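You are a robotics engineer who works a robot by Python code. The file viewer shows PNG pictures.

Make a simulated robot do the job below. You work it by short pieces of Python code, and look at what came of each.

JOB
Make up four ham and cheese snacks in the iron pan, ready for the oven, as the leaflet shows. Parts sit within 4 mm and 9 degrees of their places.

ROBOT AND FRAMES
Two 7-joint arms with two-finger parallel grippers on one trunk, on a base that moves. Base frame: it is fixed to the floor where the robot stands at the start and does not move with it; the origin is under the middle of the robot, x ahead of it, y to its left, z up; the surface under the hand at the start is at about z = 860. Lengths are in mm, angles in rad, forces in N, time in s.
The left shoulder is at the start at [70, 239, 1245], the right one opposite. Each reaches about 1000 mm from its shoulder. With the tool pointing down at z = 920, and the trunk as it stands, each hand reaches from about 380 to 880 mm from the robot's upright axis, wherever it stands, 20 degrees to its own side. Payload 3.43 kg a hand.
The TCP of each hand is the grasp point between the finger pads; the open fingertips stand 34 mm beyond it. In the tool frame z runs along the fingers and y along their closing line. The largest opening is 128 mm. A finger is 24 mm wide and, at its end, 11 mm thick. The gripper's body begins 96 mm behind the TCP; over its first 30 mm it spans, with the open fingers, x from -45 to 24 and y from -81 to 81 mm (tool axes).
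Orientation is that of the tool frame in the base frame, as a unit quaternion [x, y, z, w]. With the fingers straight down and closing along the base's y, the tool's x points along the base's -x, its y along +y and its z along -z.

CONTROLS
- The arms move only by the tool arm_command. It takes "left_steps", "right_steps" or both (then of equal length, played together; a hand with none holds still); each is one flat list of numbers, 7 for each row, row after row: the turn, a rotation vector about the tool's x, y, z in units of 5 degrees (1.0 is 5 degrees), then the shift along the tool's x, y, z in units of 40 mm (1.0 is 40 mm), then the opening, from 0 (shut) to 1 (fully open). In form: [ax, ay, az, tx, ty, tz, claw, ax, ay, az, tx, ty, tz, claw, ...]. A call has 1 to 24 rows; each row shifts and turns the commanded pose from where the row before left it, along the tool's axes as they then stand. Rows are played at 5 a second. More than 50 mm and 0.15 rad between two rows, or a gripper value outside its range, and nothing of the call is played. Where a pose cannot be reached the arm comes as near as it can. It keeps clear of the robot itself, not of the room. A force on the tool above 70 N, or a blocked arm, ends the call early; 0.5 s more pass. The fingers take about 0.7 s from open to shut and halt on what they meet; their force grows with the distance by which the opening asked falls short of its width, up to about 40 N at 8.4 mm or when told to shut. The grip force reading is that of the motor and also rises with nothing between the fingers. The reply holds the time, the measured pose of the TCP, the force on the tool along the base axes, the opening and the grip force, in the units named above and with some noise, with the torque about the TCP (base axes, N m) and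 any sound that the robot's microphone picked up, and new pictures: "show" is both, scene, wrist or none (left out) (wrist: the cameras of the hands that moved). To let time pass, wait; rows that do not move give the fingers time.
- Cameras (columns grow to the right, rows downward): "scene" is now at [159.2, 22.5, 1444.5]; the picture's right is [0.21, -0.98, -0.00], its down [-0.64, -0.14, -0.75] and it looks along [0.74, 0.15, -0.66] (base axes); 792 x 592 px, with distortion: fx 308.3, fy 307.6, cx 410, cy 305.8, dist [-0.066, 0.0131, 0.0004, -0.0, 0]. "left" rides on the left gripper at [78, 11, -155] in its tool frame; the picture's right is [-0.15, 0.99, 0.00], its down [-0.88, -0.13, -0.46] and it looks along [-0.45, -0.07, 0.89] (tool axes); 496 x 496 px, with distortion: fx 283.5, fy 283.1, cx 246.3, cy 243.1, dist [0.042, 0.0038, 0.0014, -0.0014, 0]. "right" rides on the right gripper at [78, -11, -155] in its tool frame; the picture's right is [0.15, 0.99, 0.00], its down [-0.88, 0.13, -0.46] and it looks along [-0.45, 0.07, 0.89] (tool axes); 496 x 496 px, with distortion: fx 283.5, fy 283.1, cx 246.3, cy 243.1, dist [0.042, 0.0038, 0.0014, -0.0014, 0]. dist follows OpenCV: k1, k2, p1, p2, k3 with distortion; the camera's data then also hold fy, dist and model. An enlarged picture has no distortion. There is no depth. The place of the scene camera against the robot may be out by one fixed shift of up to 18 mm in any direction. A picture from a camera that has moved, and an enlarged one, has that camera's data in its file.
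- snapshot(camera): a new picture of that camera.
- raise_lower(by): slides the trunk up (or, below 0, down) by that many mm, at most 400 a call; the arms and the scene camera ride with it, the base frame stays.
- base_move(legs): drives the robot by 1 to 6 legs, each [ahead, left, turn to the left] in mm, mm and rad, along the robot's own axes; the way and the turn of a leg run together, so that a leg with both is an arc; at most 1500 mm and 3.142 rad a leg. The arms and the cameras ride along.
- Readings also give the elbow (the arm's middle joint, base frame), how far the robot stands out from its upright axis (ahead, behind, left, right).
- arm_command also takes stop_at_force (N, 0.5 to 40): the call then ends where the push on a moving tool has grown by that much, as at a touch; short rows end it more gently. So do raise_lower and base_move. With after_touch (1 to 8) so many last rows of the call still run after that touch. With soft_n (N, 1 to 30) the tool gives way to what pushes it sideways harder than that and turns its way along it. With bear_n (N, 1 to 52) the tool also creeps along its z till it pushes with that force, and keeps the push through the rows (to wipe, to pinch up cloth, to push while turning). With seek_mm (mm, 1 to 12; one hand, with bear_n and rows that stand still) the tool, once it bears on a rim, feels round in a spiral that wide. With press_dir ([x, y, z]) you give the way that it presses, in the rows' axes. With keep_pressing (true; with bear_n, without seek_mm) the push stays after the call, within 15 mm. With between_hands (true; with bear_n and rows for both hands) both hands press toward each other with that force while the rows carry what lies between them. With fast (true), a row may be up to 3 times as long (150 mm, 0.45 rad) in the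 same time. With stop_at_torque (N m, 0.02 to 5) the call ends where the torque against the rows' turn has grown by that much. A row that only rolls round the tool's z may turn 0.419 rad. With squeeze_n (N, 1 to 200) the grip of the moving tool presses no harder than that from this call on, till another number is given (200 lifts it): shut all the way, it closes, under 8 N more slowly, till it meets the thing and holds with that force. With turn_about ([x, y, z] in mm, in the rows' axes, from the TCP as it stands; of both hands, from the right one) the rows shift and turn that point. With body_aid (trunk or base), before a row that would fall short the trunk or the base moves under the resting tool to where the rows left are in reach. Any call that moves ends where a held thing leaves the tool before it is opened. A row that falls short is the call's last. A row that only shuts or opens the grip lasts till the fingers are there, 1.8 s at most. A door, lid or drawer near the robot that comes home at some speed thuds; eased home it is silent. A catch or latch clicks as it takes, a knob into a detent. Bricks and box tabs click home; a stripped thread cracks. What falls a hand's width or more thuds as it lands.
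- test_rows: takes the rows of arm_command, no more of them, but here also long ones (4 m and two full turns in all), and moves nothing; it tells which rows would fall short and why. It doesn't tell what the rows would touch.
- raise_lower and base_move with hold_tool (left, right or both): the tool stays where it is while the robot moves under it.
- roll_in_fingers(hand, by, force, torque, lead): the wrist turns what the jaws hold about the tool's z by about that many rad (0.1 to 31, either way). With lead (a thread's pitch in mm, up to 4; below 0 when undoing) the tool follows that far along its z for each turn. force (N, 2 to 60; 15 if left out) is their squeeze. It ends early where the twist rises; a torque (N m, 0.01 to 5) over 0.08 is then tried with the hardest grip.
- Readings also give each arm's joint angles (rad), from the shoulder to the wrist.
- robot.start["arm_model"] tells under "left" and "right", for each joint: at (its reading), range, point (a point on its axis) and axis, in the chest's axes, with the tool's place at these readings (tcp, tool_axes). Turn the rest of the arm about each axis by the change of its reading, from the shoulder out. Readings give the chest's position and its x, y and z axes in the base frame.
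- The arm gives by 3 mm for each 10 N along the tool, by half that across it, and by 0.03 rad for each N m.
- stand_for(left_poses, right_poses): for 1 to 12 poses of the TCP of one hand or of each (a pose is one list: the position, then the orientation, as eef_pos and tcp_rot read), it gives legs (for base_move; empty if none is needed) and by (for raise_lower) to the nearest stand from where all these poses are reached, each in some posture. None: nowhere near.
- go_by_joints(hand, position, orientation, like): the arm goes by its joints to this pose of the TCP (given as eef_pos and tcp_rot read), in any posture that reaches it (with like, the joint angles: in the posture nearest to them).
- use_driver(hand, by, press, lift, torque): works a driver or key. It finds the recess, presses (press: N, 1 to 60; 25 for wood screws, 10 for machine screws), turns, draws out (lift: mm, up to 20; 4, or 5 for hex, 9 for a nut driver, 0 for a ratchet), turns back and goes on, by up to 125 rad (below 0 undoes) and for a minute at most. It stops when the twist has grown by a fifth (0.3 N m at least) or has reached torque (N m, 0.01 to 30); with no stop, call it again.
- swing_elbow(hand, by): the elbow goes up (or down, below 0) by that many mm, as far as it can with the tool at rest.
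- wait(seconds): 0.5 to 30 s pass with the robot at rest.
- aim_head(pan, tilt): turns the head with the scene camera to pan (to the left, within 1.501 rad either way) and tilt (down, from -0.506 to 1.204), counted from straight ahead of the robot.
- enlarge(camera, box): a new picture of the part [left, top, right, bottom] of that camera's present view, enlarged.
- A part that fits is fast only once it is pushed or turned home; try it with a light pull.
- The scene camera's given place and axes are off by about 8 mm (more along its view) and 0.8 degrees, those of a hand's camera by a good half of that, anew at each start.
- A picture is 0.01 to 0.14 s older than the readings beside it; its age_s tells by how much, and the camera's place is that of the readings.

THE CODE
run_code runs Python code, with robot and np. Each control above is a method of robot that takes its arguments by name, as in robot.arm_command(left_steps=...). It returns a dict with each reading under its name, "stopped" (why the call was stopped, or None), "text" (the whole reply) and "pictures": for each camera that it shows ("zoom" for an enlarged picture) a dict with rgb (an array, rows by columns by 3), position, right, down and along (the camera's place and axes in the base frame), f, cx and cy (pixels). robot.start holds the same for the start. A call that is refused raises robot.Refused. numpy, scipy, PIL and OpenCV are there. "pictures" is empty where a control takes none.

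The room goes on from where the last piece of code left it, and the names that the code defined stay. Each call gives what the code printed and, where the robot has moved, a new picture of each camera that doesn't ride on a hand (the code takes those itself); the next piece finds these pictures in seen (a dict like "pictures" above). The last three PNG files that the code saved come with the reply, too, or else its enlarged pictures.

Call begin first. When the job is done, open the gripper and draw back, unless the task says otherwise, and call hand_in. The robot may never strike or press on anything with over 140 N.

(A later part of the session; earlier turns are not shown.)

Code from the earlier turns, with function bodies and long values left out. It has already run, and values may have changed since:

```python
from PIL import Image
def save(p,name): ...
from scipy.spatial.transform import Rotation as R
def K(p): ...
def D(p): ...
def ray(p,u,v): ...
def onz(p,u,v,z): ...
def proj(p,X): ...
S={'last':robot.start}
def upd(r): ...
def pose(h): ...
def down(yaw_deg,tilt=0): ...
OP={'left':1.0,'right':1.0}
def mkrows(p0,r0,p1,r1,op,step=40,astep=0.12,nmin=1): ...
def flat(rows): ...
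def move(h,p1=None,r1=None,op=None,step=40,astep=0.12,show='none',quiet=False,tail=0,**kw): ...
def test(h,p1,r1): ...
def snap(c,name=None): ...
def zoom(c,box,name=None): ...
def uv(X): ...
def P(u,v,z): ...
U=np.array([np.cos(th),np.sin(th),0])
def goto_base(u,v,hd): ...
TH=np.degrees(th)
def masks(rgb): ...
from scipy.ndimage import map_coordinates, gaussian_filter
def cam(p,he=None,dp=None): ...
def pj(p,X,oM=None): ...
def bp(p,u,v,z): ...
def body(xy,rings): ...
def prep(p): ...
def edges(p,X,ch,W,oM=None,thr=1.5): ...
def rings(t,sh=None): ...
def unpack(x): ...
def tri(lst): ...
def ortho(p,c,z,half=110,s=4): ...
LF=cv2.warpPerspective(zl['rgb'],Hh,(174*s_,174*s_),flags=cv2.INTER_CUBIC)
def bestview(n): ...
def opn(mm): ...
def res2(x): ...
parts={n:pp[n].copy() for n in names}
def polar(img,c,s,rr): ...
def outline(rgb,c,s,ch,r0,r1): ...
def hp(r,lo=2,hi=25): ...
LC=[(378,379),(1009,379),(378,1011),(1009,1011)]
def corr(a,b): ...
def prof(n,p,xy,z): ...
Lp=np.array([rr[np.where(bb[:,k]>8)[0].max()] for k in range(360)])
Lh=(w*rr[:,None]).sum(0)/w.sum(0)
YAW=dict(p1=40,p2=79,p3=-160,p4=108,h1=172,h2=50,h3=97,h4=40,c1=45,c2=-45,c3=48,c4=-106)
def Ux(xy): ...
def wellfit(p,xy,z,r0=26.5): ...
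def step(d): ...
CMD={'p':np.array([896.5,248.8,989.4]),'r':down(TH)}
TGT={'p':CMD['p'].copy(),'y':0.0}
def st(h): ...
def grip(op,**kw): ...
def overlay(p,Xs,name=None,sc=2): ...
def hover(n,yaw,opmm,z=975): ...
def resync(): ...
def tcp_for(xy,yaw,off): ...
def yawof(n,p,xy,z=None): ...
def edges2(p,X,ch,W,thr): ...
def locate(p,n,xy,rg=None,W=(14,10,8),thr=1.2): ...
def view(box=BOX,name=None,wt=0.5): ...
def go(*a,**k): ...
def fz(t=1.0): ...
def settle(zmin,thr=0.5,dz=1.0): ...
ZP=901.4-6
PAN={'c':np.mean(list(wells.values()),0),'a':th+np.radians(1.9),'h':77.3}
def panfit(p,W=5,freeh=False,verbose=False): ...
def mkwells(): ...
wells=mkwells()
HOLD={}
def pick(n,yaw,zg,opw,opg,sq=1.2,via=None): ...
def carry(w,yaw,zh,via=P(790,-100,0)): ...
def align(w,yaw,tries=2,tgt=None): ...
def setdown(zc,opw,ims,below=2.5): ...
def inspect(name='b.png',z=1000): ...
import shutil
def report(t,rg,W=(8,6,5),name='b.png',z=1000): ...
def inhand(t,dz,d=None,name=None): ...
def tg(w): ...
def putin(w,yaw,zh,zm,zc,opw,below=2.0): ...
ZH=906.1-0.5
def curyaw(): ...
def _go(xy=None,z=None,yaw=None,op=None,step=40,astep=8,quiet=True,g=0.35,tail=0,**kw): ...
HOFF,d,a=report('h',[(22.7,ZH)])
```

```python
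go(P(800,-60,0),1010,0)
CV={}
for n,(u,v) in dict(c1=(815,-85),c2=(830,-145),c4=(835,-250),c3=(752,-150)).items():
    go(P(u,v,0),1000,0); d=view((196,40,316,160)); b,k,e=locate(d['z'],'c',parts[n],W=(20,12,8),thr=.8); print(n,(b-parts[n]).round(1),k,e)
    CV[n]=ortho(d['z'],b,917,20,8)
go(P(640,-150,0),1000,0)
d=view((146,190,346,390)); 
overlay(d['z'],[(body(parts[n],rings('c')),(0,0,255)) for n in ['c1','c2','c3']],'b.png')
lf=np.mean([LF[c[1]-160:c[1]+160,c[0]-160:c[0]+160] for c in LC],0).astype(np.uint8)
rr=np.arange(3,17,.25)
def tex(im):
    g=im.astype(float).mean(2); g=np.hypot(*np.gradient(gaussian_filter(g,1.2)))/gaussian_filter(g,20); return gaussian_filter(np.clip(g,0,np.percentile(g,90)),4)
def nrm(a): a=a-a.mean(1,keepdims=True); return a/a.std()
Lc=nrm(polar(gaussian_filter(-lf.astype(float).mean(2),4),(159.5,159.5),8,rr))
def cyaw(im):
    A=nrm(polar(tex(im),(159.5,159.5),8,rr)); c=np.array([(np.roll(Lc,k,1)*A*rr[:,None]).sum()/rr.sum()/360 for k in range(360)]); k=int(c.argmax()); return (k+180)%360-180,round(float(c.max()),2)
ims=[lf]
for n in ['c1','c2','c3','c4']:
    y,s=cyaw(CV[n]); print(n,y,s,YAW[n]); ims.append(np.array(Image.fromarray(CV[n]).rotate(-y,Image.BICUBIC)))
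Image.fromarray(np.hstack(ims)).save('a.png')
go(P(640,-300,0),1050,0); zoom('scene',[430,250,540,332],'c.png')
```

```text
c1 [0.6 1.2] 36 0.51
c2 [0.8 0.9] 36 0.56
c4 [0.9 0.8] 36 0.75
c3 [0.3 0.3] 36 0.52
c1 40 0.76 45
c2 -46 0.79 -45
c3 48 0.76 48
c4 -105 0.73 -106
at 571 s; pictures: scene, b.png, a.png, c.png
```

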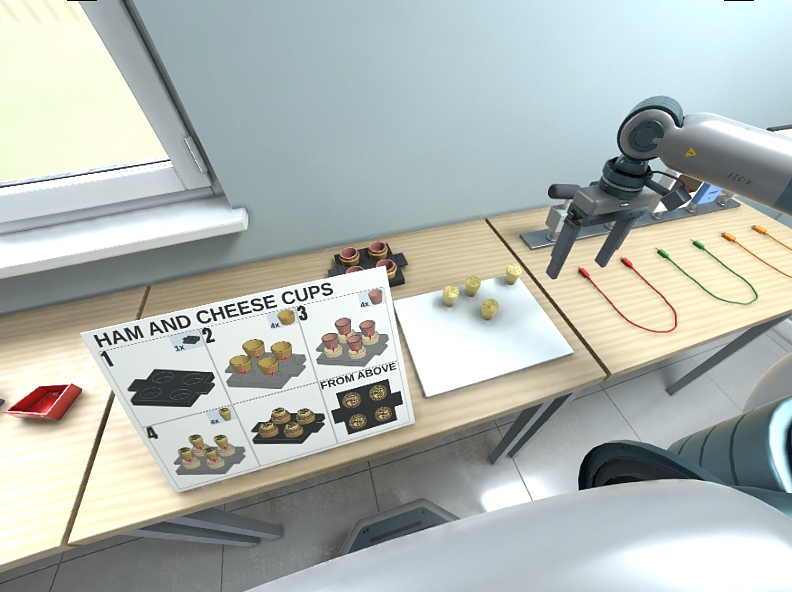

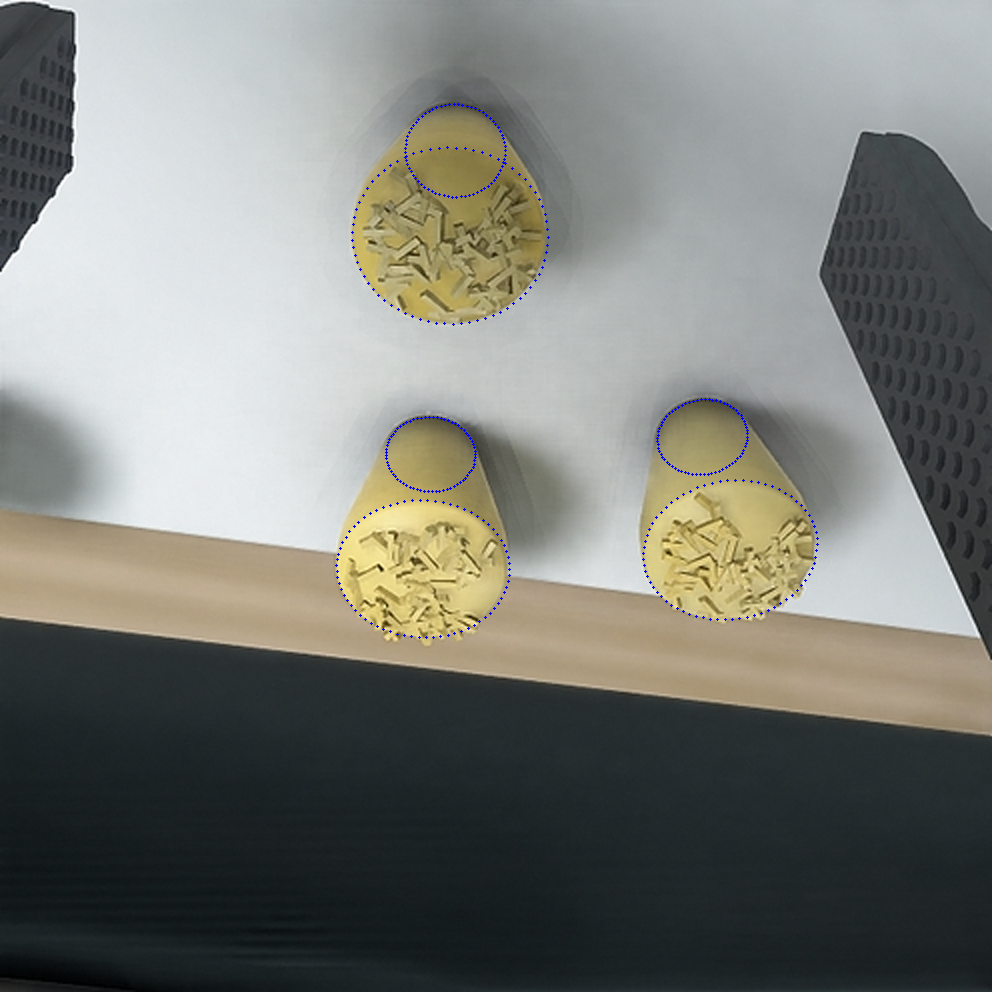

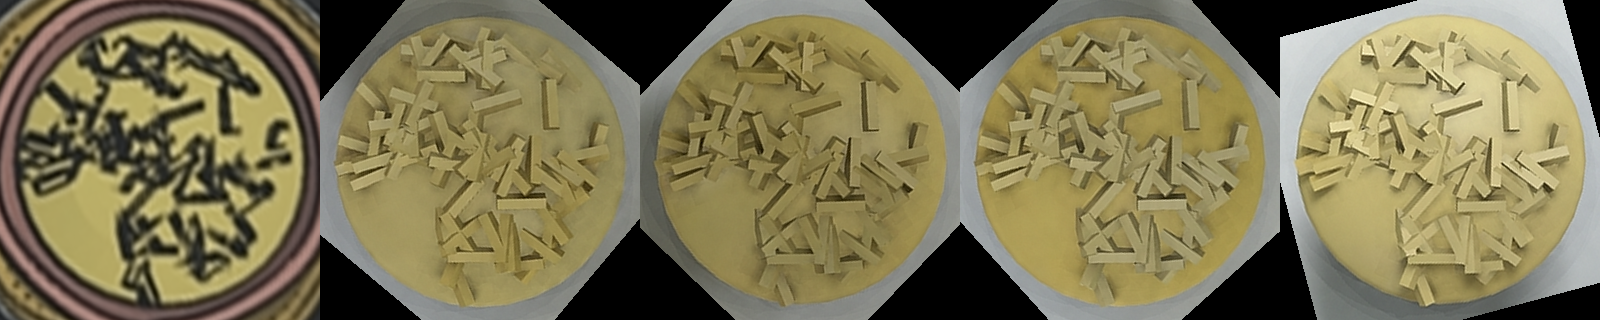

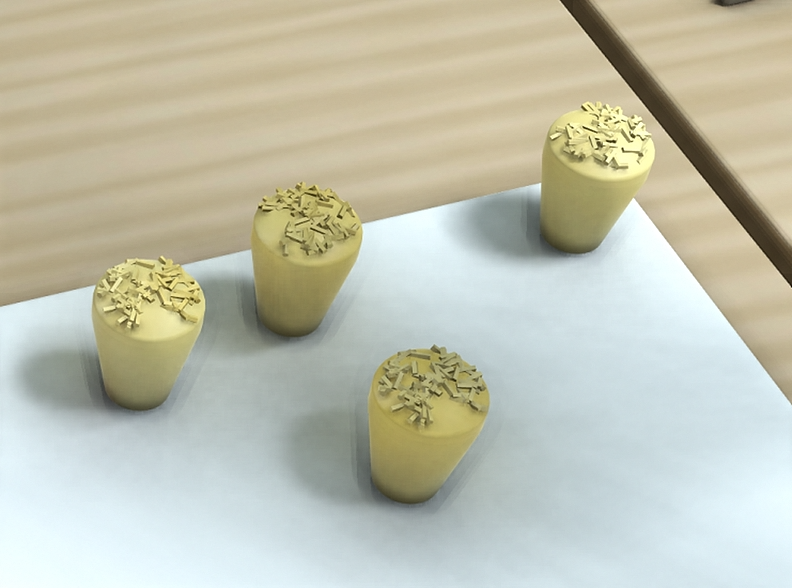

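```python
def carry(w,yaw,zh,via=P(790,-100,0),zc=1020):
    go(z=zc,step=12); go(via,zc,yaw,step=20,astep=6); go(tcp_for(wells[w],yaw,HOLD['off']),zc,step=20); go(z=zh+14,step=8); go(z=zh,step=5)
def tg(w): return wells[w]+HOFF[w]*0.5
go(P(690,-180,0),1020,20)
pick('c3',25,944.5,46,0.0,sq=1.0)
zoom('scene',[430,220,560,332],'b.png')
```

```text
c3 shift [0.4 0.2] 36 0.48
  low [0.4 0.5] 36 0.49 to tcp [0.5 0.7]
in hand [ 0.45 -0.49  1.01  1.  ] 36 0.48
t 582.2 pos [695.4 -21.7 944.2] uv [ 680.4 -145.2] ypr [25.   0.1  0.1] F [0.0, -0.6, 2.9] open 36.2 gF 1.4 []
in hand [-0.15  0.2   1.01  0.99] 36 0.48
in hand [-0.21  0.31  1.01  0.99] 36 0.52
t 584.4 pos [694.4 -22.8 954.8] uv [ 679.2 -146.1] ypr [25.   0.   0.3] F [0.0, 0.2, -0.8] open 36.2 gF 0.9 []
at 586 s; pictures: scene, a.png, b.png
```

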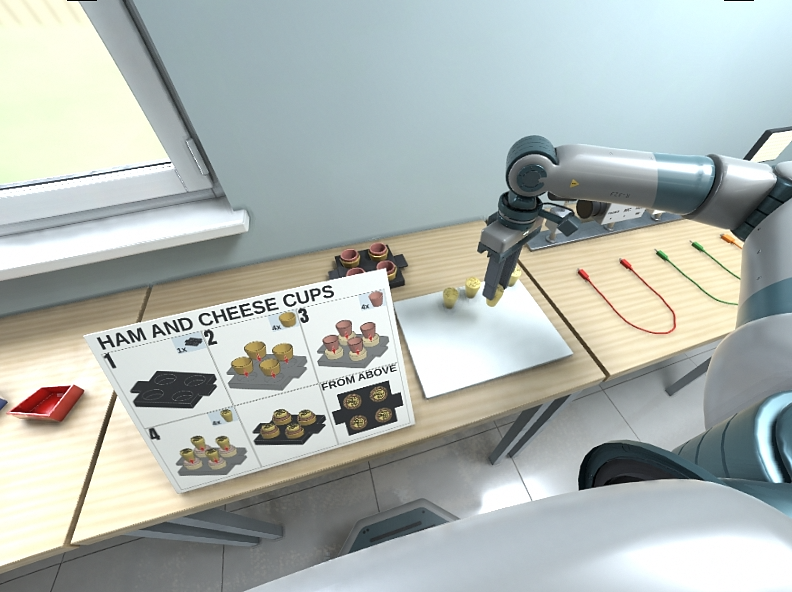

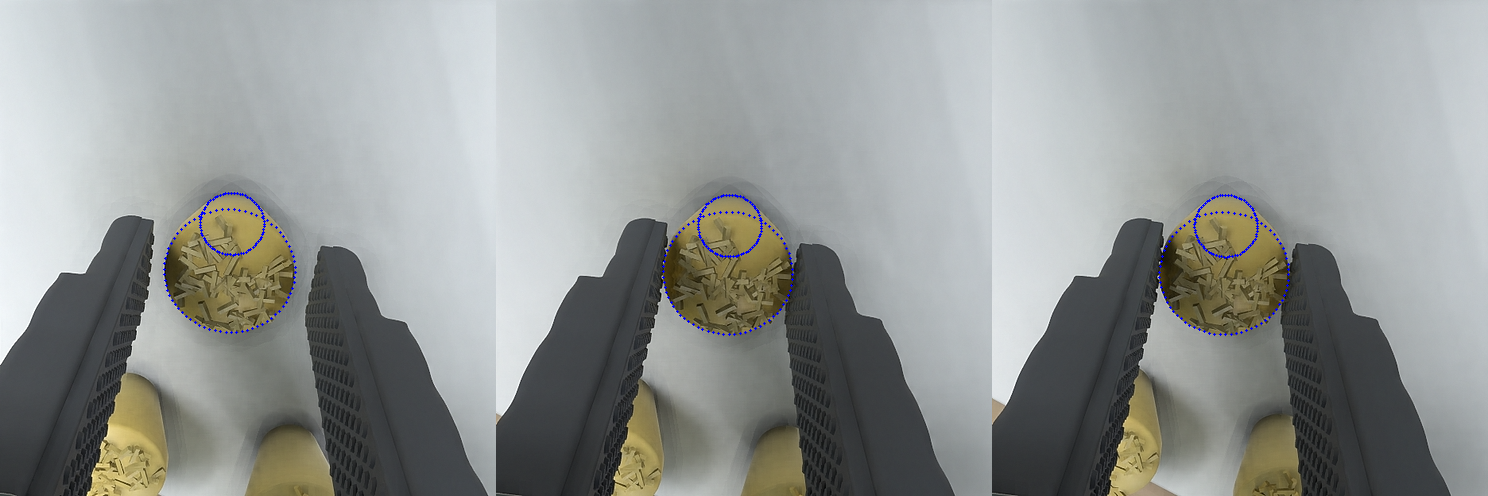

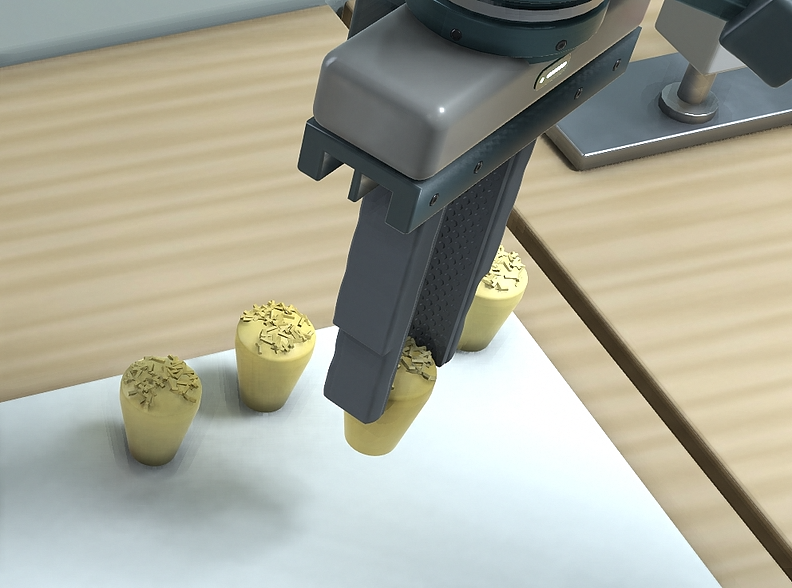

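```python
grip(0.0,squeeze_n=1.6); o,_,_=inhand('c',HOLD['dz']); assert np.linalg.norm(o-HOLD['off'])<1
carry('FL',-21,990); ims=align('FL',-21,tries=1,tgt=tg('FL'))
r=go(z=960,step=4,stop_at_force=2,g=0); assert not r['stopped']
ims=align('FL',-21,tgt=tg('FL'))
r=go(z=949,step=3,stop_at_force=2,g=0); assert not r['stopped']
print(settle(942)); o,im,_=inhand('c',HOLD['dz']); ims.append(im); Image.fromarray(np.hstack(ims)).save('a.png'); zoom('scene',[315,215,415,290],'b.png')
```

```text
t 586.8 pos [ 695.4  -23.6 1000.4] uv [ 680.1 -147. ] ypr [25.   0.2  0.2] F [-0.7, -0.5, -0.7] open 35.8 gF 4.0 []
in hand [-0.2   0.28  1.01  0.98] 36 0.54
panfit [-0.09  0.37 -0.09  0.  ] 79 [53. 26.] 0.13
in hand [-0.13  0.14  1.01  0.98] 33 0.6
  to go [1.  0.5]
panfit [-0.06  0.13 -0.05  0.23] 78 [52. 26.] 0.08
in hand [-0.1   0.15  1.01  0.98] 34 0.56
  to go [-0.3 -0.2]
panfit [ 0.84 -0.51 -0.16  0.05] 60 [37. 23.] 0.09
in hand [-0.42  0.13  1.01  0.98] 29 0.81
  to go [-0.1 -0.4]
f0 [-0.06  0.09 -0.26]
948.0 946.8 [-0.19  0.15 -0.44]
947.0 946.8 [ 0.09 -0.45 -0.66]
946.0 946.0 [ 0.11 -0.21 -0.32]
945.0 943.3 [ 0.05  0.01 -0.58]
944.0 943.5 [ 0.2  -0.23  0.13]
943.0 941.8 [-0.01  0.51  2.01]
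True
in hand [-0.9   0.46  1.    0.98] 29 0.97
at 615 s; pictures: scene, a.png, b.png
```

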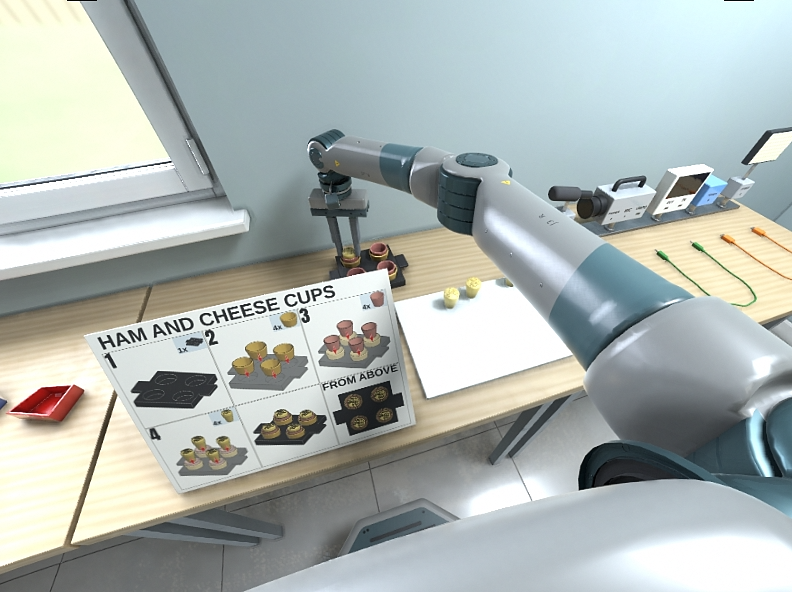

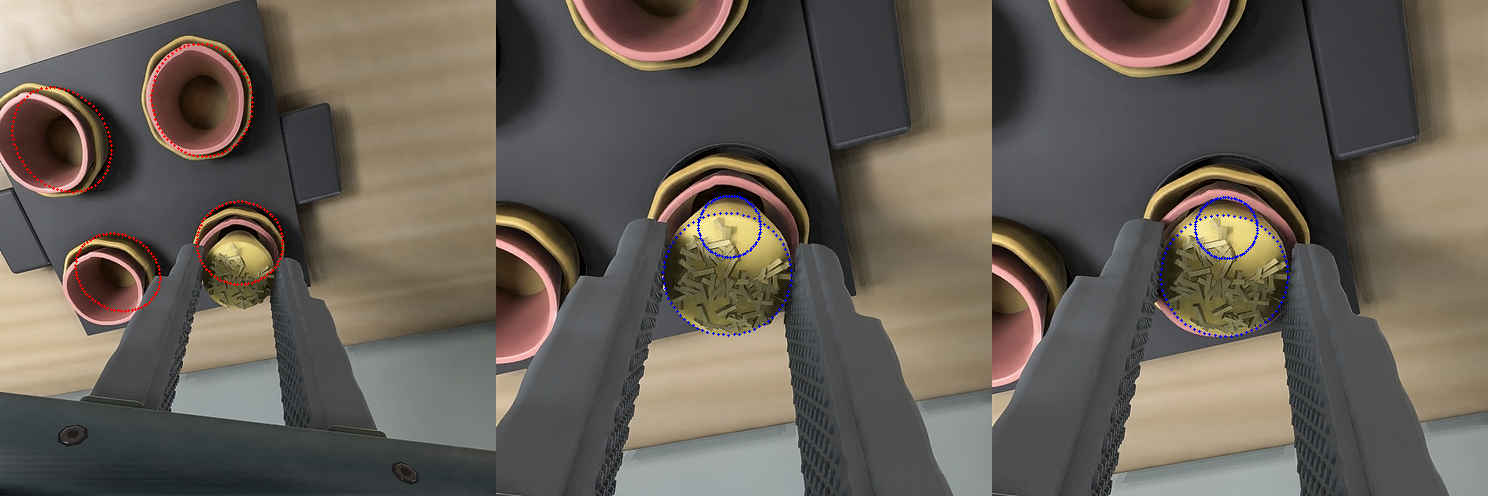

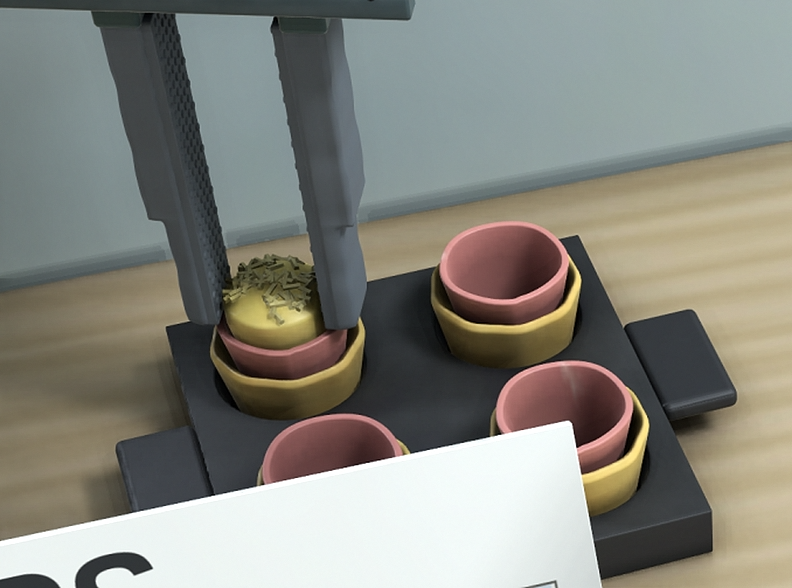

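```python
go(z=943.8,g=0); grip(opn(45)); go(z=966,step=5); go(z=1010,step=15)
go(P(790,-70,0),1010,0)
def cheese(n,yp,w,yq):
    pick(n,yp,944.5,46,0.0,sq=1.3); shutil.copy('a.png','c.png')
    o,_,_=inhand('c',HOLD['dz']); assert np.linalg.norm(o-HOLD['off'])<1
    putin(w,yq,990,960,944,45)
cheese('c1',20,'FR',-18)
ZC=913.1
d,a=inspect(z=1010); save(d['z'],'b.png')
```

```text
t 615.8 pos [930.7 294.8 941.6] uv [968.3 124.4] ypr [-20.9   0.    0. ] F [-0.1, -0.3, 0.7] open 44.5 gF 0.0 []
c1 shift [0.6 0.4] 36 0.46
  low [1.  1.1] 36 0.5 to tcp [0.5 1. ]
in hand [-0.75  0.81  1.01  1.  ] 36 0.49
t 630.4 pos [746.1  54.7 944.7] uv [743.9 -79. ] ypr [20.   0.5  0. ] F [0.3, -0.4, 0.0] open 35.6 gF 2.8 []
in hand [-0.52  0.19  1.01  0.98] 36 0.49
in hand [-0.55  0.31  1.01  0.97] 36 0.48
t 632.9 pos [745.   56.8 954.1] uv [743.2 -76.8] ypr [20.1  0.5  0. ] F [-1.4, 0.1, -0.7] open 35.6 gF 2.9 []
in hand [-0.46  0.2   1.01  0.97] 31 0.56
panfit [ 0.4  -0.87  0.13  0.1 ] 73 [37. 36.] 0.11
in hand [-0.47  0.18  1.01  0.97] 27 0.55
  to go [ 0.  -0.2]
panfit [ 1.14 -1.04  0.05 -0.05] 63 [27. 36.] 0.09
in hand [-0.41  0.12  1.01  0.97] 31 0.62
  to go [ 0.6 -0.2]
f0 [ 0.15 -0.05 -0.12]
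945.5 945.6 [-0.03  0.35 -0.2 ]
944.5 945.6 [ 0.08  0.3  -0.01]
943.5 943.9 [ 0.23 -0.1  -0.42]
942.5 943.9 [ 0.05  0.1  -0.31]
in hand [-1.88  0.26  1.    0.97] 29 2.35
Traceback (most recent call last):
  File "code60", line 8, in <module>
    cheese('c1',20,'FR',-18)
    ~~~~~~^^^^^^^^^^^^^^^^^^
  File "code60", line 7, in cheese
    putin(w,yq,990,960,944,45)
    ~~~~~^^^^^^^^^^^^^^^^^^^^^
  File "code51", line 5, in putin
    ims=align(w,yaw,tgt=tg(w)); setdown(zc,opw,ims,below)
                                ~~~~~~~^^^^^^^^^^^^^^^^^^
  File "code42", line 22, in setdown
    if not ok: raise RuntimeError('no floor')
               ^^^^^^^^^^^^^^^^^^^^^^^^^^^^^^
RuntimeError: no floor
at 656 s; pictures: scene, c.png, a.png
```

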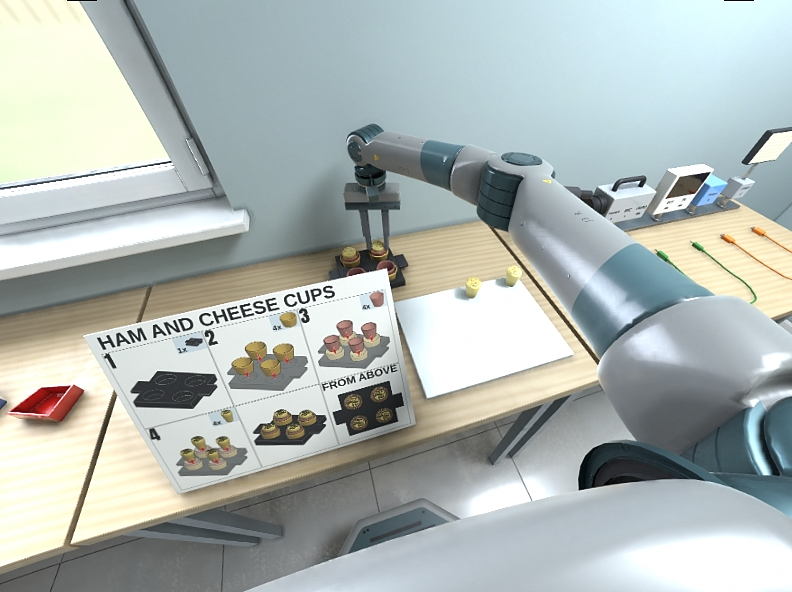

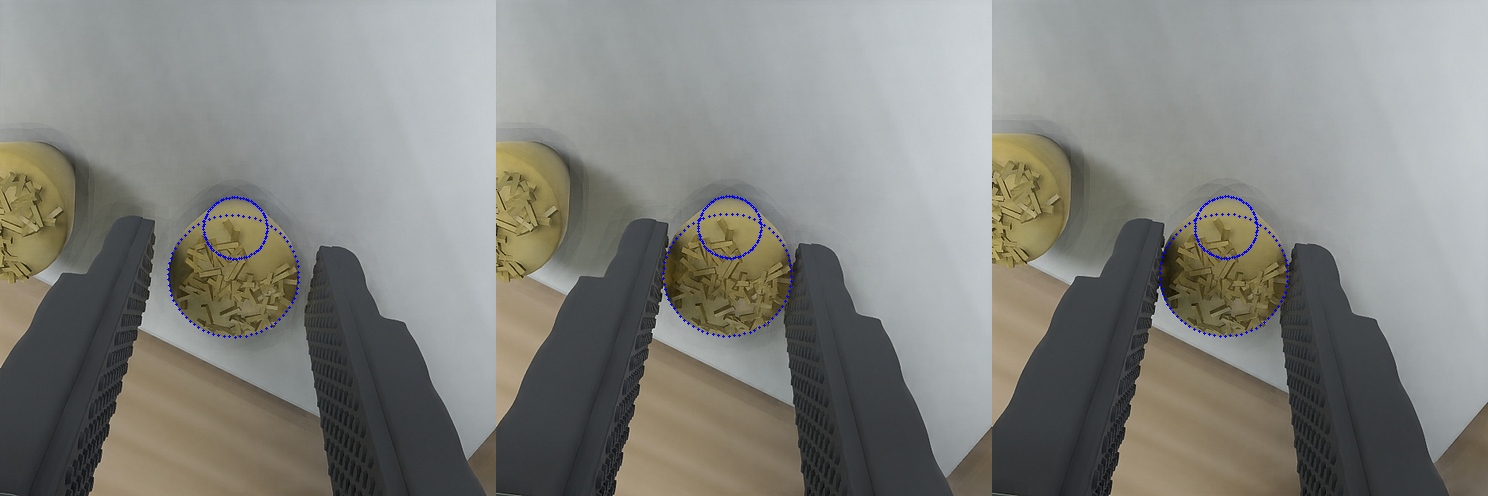

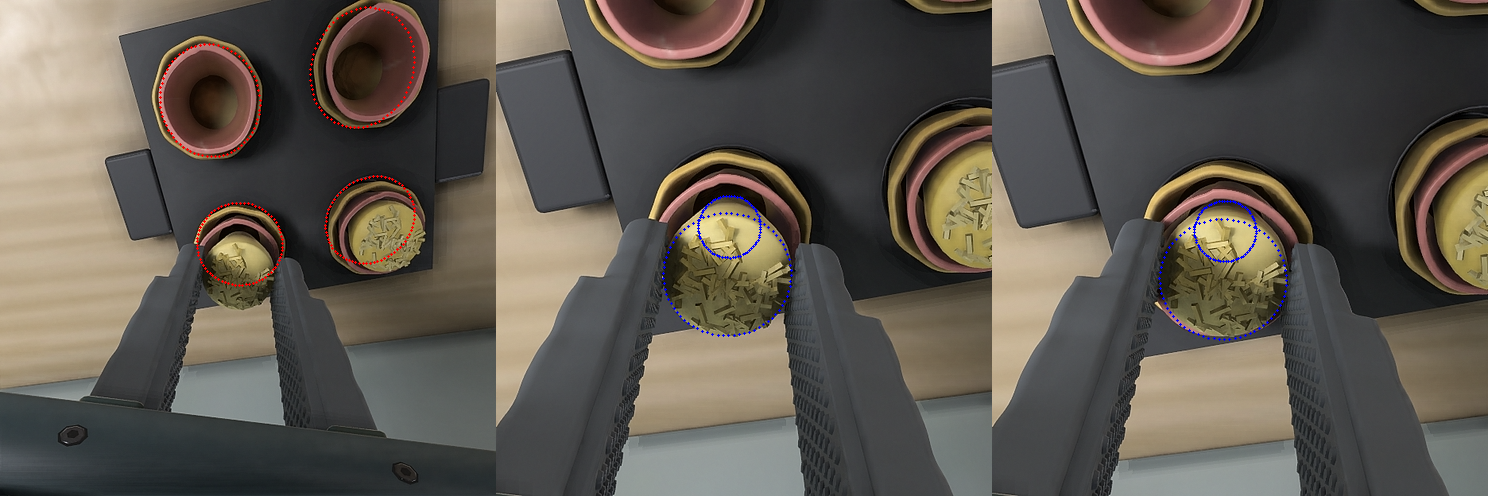

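```python
ok=settle(940.5); print(ok); zoom('scene',[330,215,430,290],'b.png')
if ok:
    go(z=TGT['p'][2]+0.6,g=0); grip(opn(45)); go(z=966,step=5); go(z=1010,step=15)
    d,a=inspect(z=1010); save(d['z'],'a.png')
```

```text
f0 [ 0.09 -0.05 -0.32]
941.5 942.6 [ 0.33 -0.59  1.84]
True
t 659.8 pos [945.1 215.9 942.6] uv [968.4  44.2] ypr [-17.9  -0.1  -0.1] F [0.5, 1.3, -0.7] open 44.6 gF 0.0 []
panfit [ 0.74 -0.12 -0.03  0.21] 122 [74. 48.] 0.11
at 664 s; pictures: scene, b.png, a.png
```

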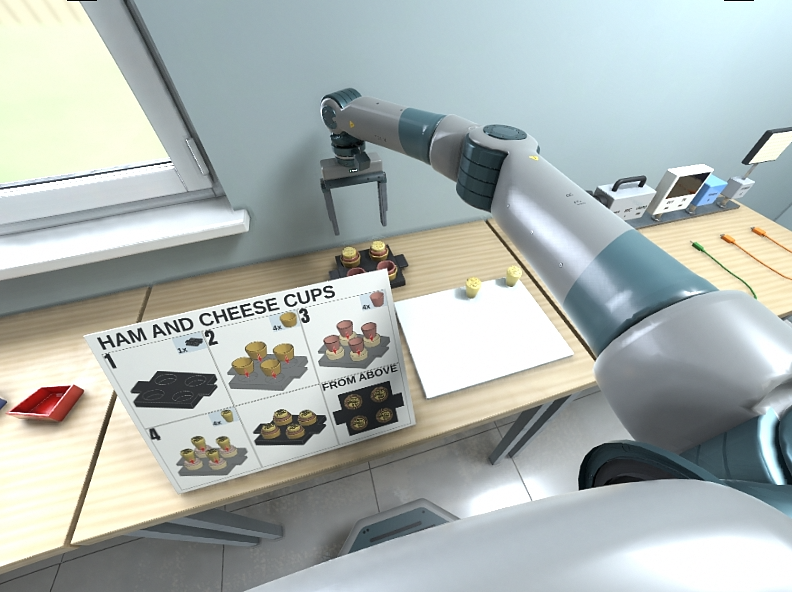

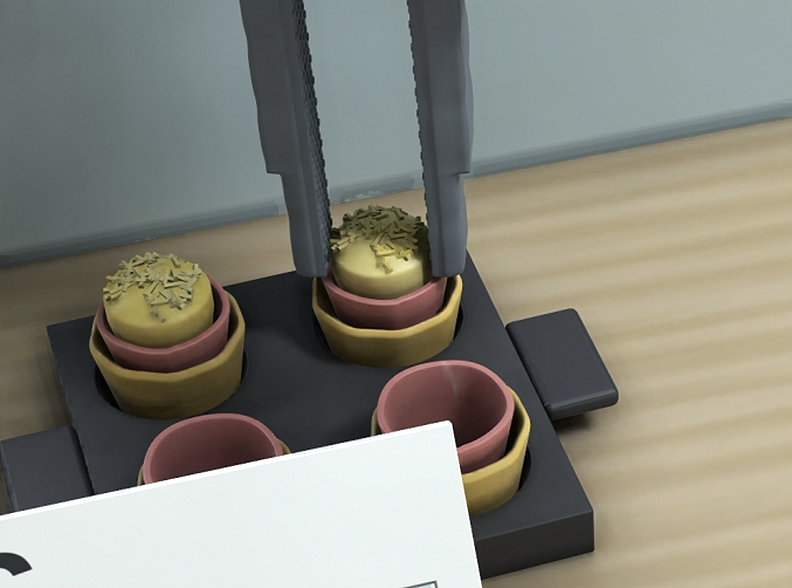

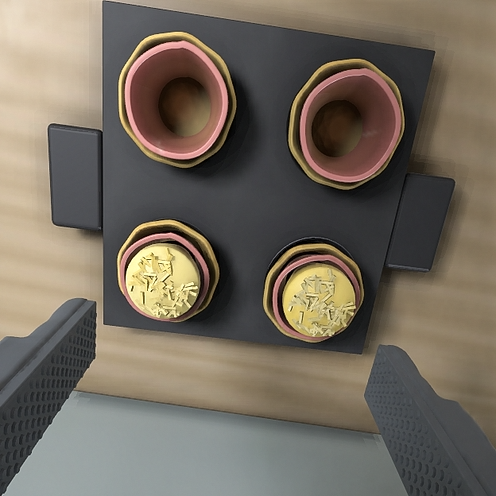

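```python
def cheese(n,yp,w,yq):
    pick(n,yp,944.5,46,0.0,sq=1.3); shutil.copy('a.png','c.png')
    o,_,_=inhand('c',HOLD['dz']); assert np.linalg.norm(o-HOLD['off'])<1
    putin(w,yq,990,960,944,45,below=3.5)
go(P(790,-110,0),1010,-30)
cheese('c2',-70,'NL',-22)
```

```text
c2 shift [0.5 0.9] 36 0.48
  low [0.6 0.2] 36 0.5 to tcp [ 0.6 -0.6]
in hand [0.22 0.73 1.01 1.  ] 36 0.5
t 676.8 pos [770.8  -3.9 945. ] uv [ 757.8 -141.1] ypr [-70.   -0.1  -0.1] F [-0.4, -0.4, 0.0] open 34.8 gF 4.5 []
in hand [0.03 0.25 1.01 0.96] 36 0.98
in hand [0.09 0.18 1.01 0.96] 36 0.98
t 679.0 pos [771.3  -4.6 954.5] uv [ 758.2 -141.9] ypr [-70.   -0.1  -0.1] F [-0.1, 0.2, 0.2] open 34.8 gF 4.3 []
in hand [0.08 0.23 1.01 0.96] 35 0.95
panfit [ 0.36  0.02  0.22 -0.09] 87 [65. 22.] 0.12
in hand [0.14 0.12 1.01 0.96] 35 1.01
  to go [ 0.6 -1.4]
panfit [ 0.3  -0.42  0.09 -0.11] 86 [65. 21.] 0.11
in hand [0.1  0.19 1.01 0.96] 34 0.99
  to go [-0.2  0.5]
panfit [ 0.18 -0.76  0.14 -0.02] 83 [62. 21.] 0.1
in hand [-0.48  0.22  1.    0.96] 32 1.18
  to go [-0.1  0. ]
f0 [-0.05  0.26 -0.42]
945.5 946.2 [ 0.28 -0.17 -0.23]
944.5 945.5 [ 0.36  0.08 -0.52]
943.5 943.6 [-0.15  0.11  0.09]
in hand [-0.45  0.4   1.01  0.96] 25 1.01
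t 703.5 pos [851.5 276.7 943.6] uv [887.2 120.7] ypr [-22.    0.2  -0. ] F [0.8, -0.4, -0.1] open 45.1 gF 0.2 []
at 706 s; pictures: scene, c.png, a.png
```

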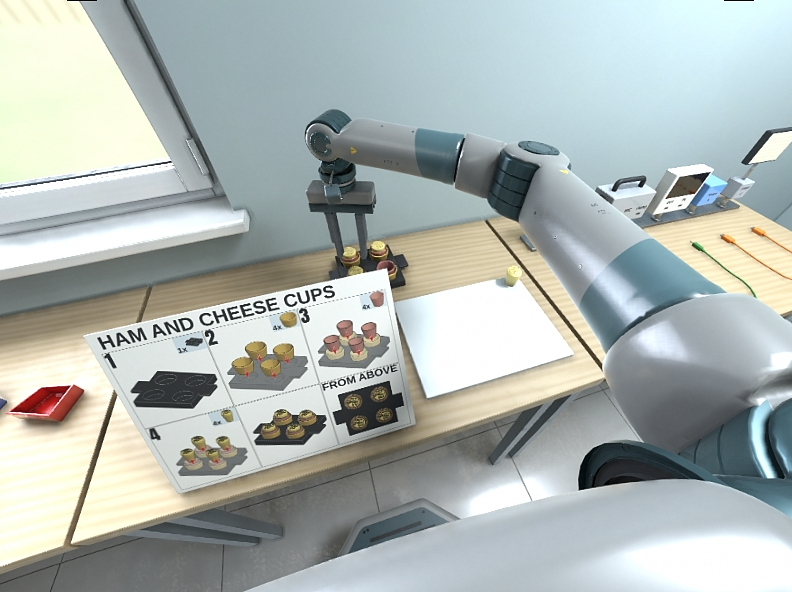

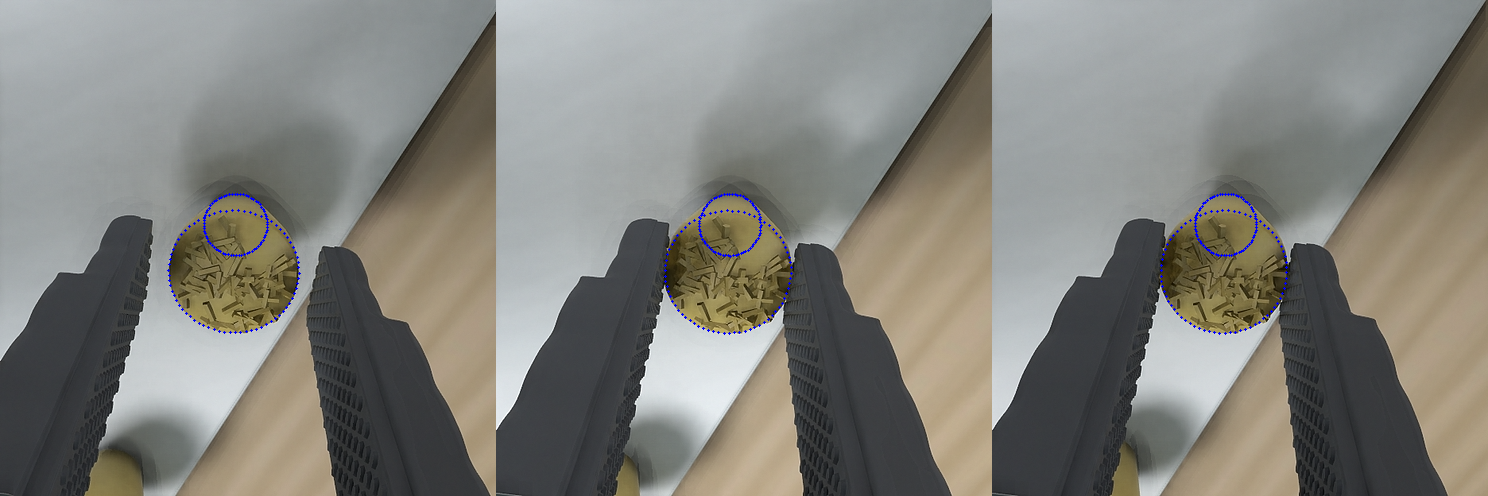

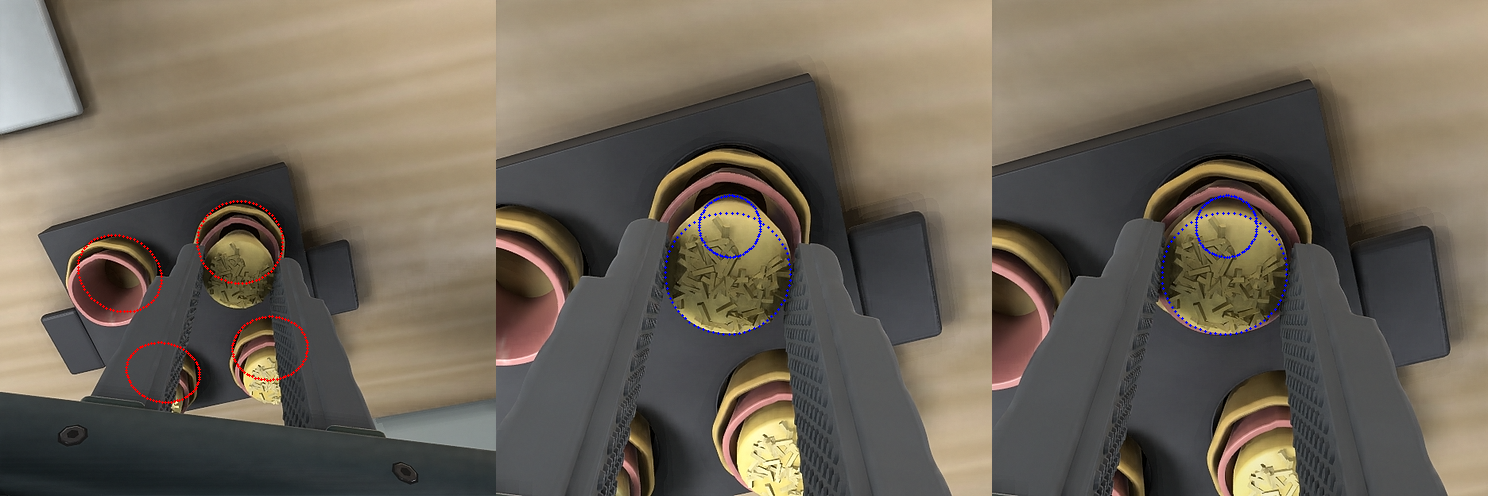

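```python
go(z=1010); go(P(790,-150,0),1010,-90)
cheese('c4',-125,'NR',-18)
```

```text
c4 shift [ 1.1 -0.6] 36 0.51
  low [ 0.3 -0.8] 36 0.47 to tcp [-0.4 -0.5]
in hand [ 0.18 -0.21  1.01  1.  ] 36 0.47
t 718.6 pos [ 798.5 -116.4  942.7] uv [ 765.  -256.7] ypr [-125.2    0.2    0.1] F [-0.4, -0.6, -0.1] open 35.9 gF 2.1 []
in hand [-0.09  0.24  1.01  0.98] 36 0.49
in hand [-0.04  0.16  1.01  0.98] 36 0.48
t 720.8 pos [ 799.  -116.6  954.9] uv [ 765.5 -257. ] ypr [-125.2    0.2    0.1] F [0.5, 0.1, -0.7] open 35.9 gF 2.5 []
in hand [-0.13  0.21  1.01  0.98] 36 0.39
panfit [ 0.26 -0.72 -0.07  0.13] 90 [45. 45.] 0.14
in hand [0.13 0.06 1.01 0.98] 28 0.53
  to go [ 0.6 -0.1]
panfit [ 0.72 -0.82  0.01  0.15] 98 [51. 47.] 0.11
in hand [-0.45  0.15  1.    0.98] 34 0.62
  to go [ 0.2 -0.6]
f0 [ 0.12 -0.34 -0.25]
945.5 945.5 [-0.23  0.07 -0.53]
944.5 943.1 [ 0.1  -0.09  0.12]
943.5 942.8 [-0.16 -0.44  2.02]
in hand [-0.18  0.21  1.01  0.98] 25 0.46
t 747.0 pos [867.5 200.3 942.9] uv [889.3  42.6] ypr [-17.9   0.    0.1] F [-0.6, 0.5, 0.1] open 44.5 gF 0.1 []
at 750 s; pictures: scene, c.png, a.png
```

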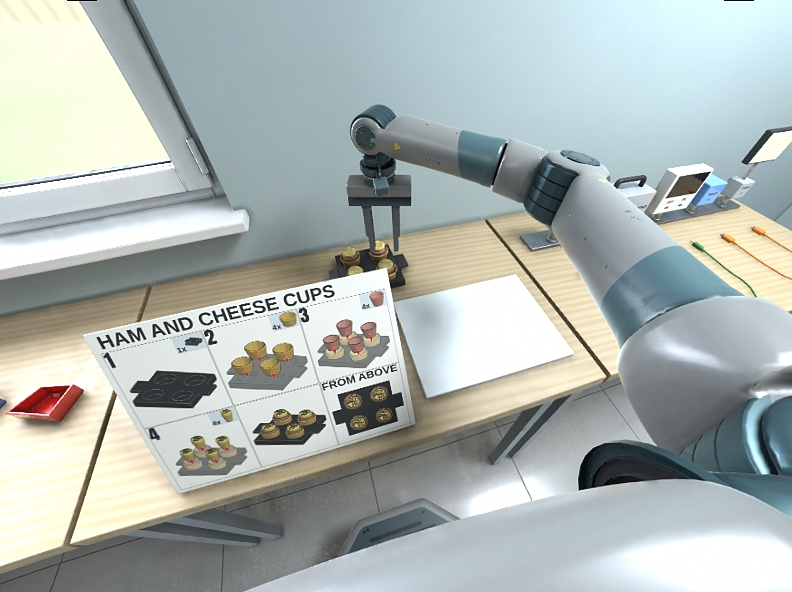

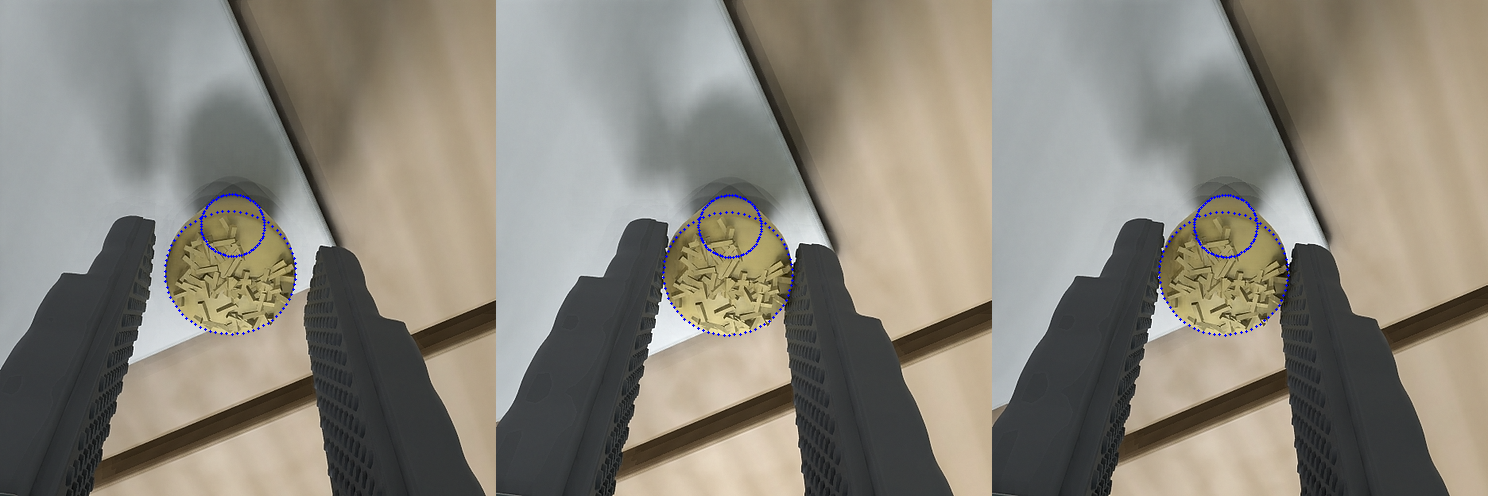

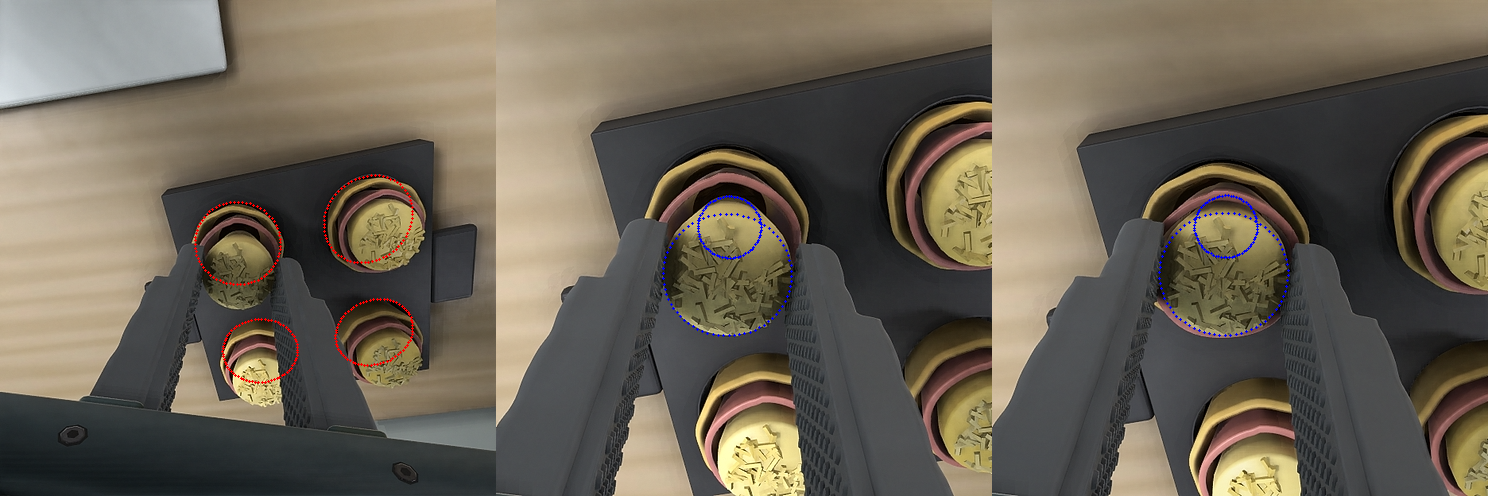

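```python
go(z=1015); go(PAN['c']+45*U[:2],1030,0,op=opn(120))
d=view((106,20,386,300)); a=panfit(d['z'],verbose=True); ims=[]
for w in ['FL','FR','NL','NR']:
    c=wells[w]+a[:2]; px=pj(d['z'],np.r_[c,905])[0]; u=106+px[0]*280/496; v=20+px[1]*280/496
    dd=view((u-45,max(0,v-45),u+45,max(0,v-45)+90)); zz=dd['z']
    for k_ in ('position','right','down','along'): zz[k_]=d['z'][k_]
    out=[]
    for t,rg in (('p',[(26.7,ZP)]),('h',[(22.7,ZH)]),('c',[(18.4,ZC)])):
        b,k,e=locate(zz,t,c,rg=rg,W=(10,8,6),thr=.5)
        if t=='c': y=cyaw(ortho(zz,b,917,20,8))
        else:
            im=ortho(zz,b,rg[0][1],32,6); pr=outline(im,(191.5,191.5),6,2,24.5,29) if t=='p' else outline(im,(191.5,191.5),6,1,21,25)
            cc=[(np.corrcoef(np.roll(hp(Lp if t=='p' else Lh,3),s),hp(pr,3))[0,1],s) for s in range(-20,21)]; y=(max(cc)[1],round(float(max(cc)[0]),2))
        out.append((t,(b-c).round(1).tolist(),k,e,y))
    print(w,out); ims.append(ortho(zz,c,905,34,7))
Image.fromarray(np.vstack([np.hstack(ims[:2]),np.hstack(ims[2:])])).save('a.png'); save(d['z'],'b.png')
```

```text
panfit [-0.04 -0.49  0.08  0.34] 138 [89. 49.] 0.1
Traceback (most recent call last):
  File "code64", line 9, in <module>
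    for t,rg in (('p',[(26.7,ZP)]),('h',[(22.7,ZH)]),('c',[(18.4,ZC)])):
                                                                 ^^
NameError: name 'ZC' is not defined
at 753 s; pictures: scene, 993_zoom.png, 995_zoom.png
```

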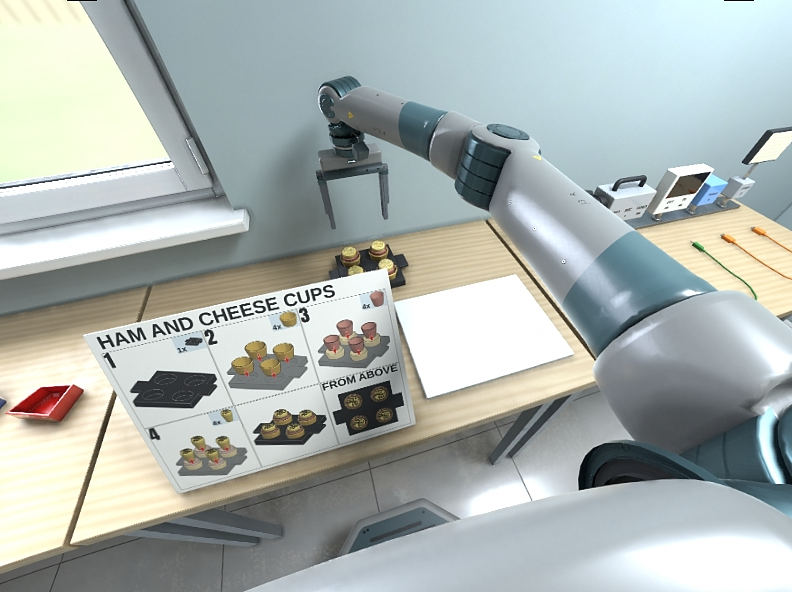

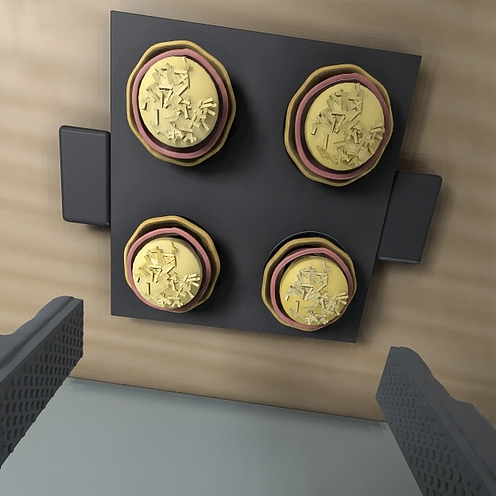

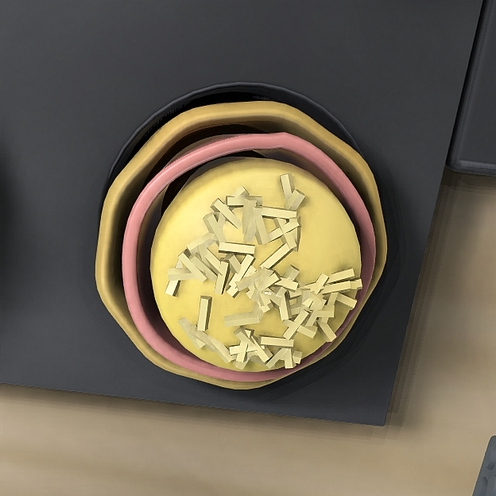

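```python
ZC=913.1; ims=[]
for w in ['FL','FR','NL','NR']:
    c=wells[w]+a[:2]; px=pj(d['z'],np.r_[c,905])[0]; u=106+px[0]*280/496; v=20+px[1]*280/496
    dd=view((u-45,max(0,v-45),u+45,max(0,v-45)+90)); zz=dd['z']
    for k_ in ('position','right','down','along'): zz[k_]=d['z'][k_]
    print(w)
    for t,rg in (('p',[(26.7,ZP)]),('h',[(22.7,ZH)]),('c',[(18.4,ZC)])):
        b,k,e=locate(zz,t,c,rg=rg,W=(10,8,6),thr=.5)
        if t=='c': y=cyaw(ortho(zz,b,917,20,8))
        else:
            im=ortho(zz,b,rg[0][1],32,6); pr=outline(im,(191.5,191.5),6,2,24.5,29) if t=='p' else outline(im,(191.5,191.5),6,1,21,25)
            cc=[(np.corrcoef(np.roll(hp(Lp if t=='p' else Lh,3),s),hp(pr,3))[0,1],s) for s in range(-20,21)]; y=(max(cc)[1],round(float(max(cc)[0]),2))
        print('  ',t,(b-c).round(1).tolist(),k,e,y)
    ims.append(ortho(zz,c,905,34,7))
Image.fromarray(np.vstack([np.hstack(ims[:2]),np.hstack(ims[2:])])).save('a.png')
```

```text
FL
   p [0.7, -0.3] 33 2.17 (-4, 0.61)
   h [0.3, -0.2] 36 1.02 (1, 0.94)
   c [-0.6, -0.1] 35 2.83 (3, 0.46)
FR
   p [-1.3, 0.4] 33 2.16 (3, 0.81)
   h [-0.5, 0.2] 36 1.48 (3, 0.94)
   c [-0.8, 0.5] 34 2.18 (-1, 0.51)
NL
   p [-0.9, 0.3] 33 1.93 (1, 0.98)
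   h [-0.1, 0.4] 35 1.69 (3, 0.95)
   c [-0.4, 0.5] 35 1.04 (3, 0.63)
NR
   p [-0.8, 0.6] 34 1.47 (1, 0.98)
   h [-0.4, 1.6] 35 1.68 (3, 0.94)
   c [-1.3, 1.6] 36 0.52 (2, 0.67)
at 755 s; pictures: scene, a.png
```

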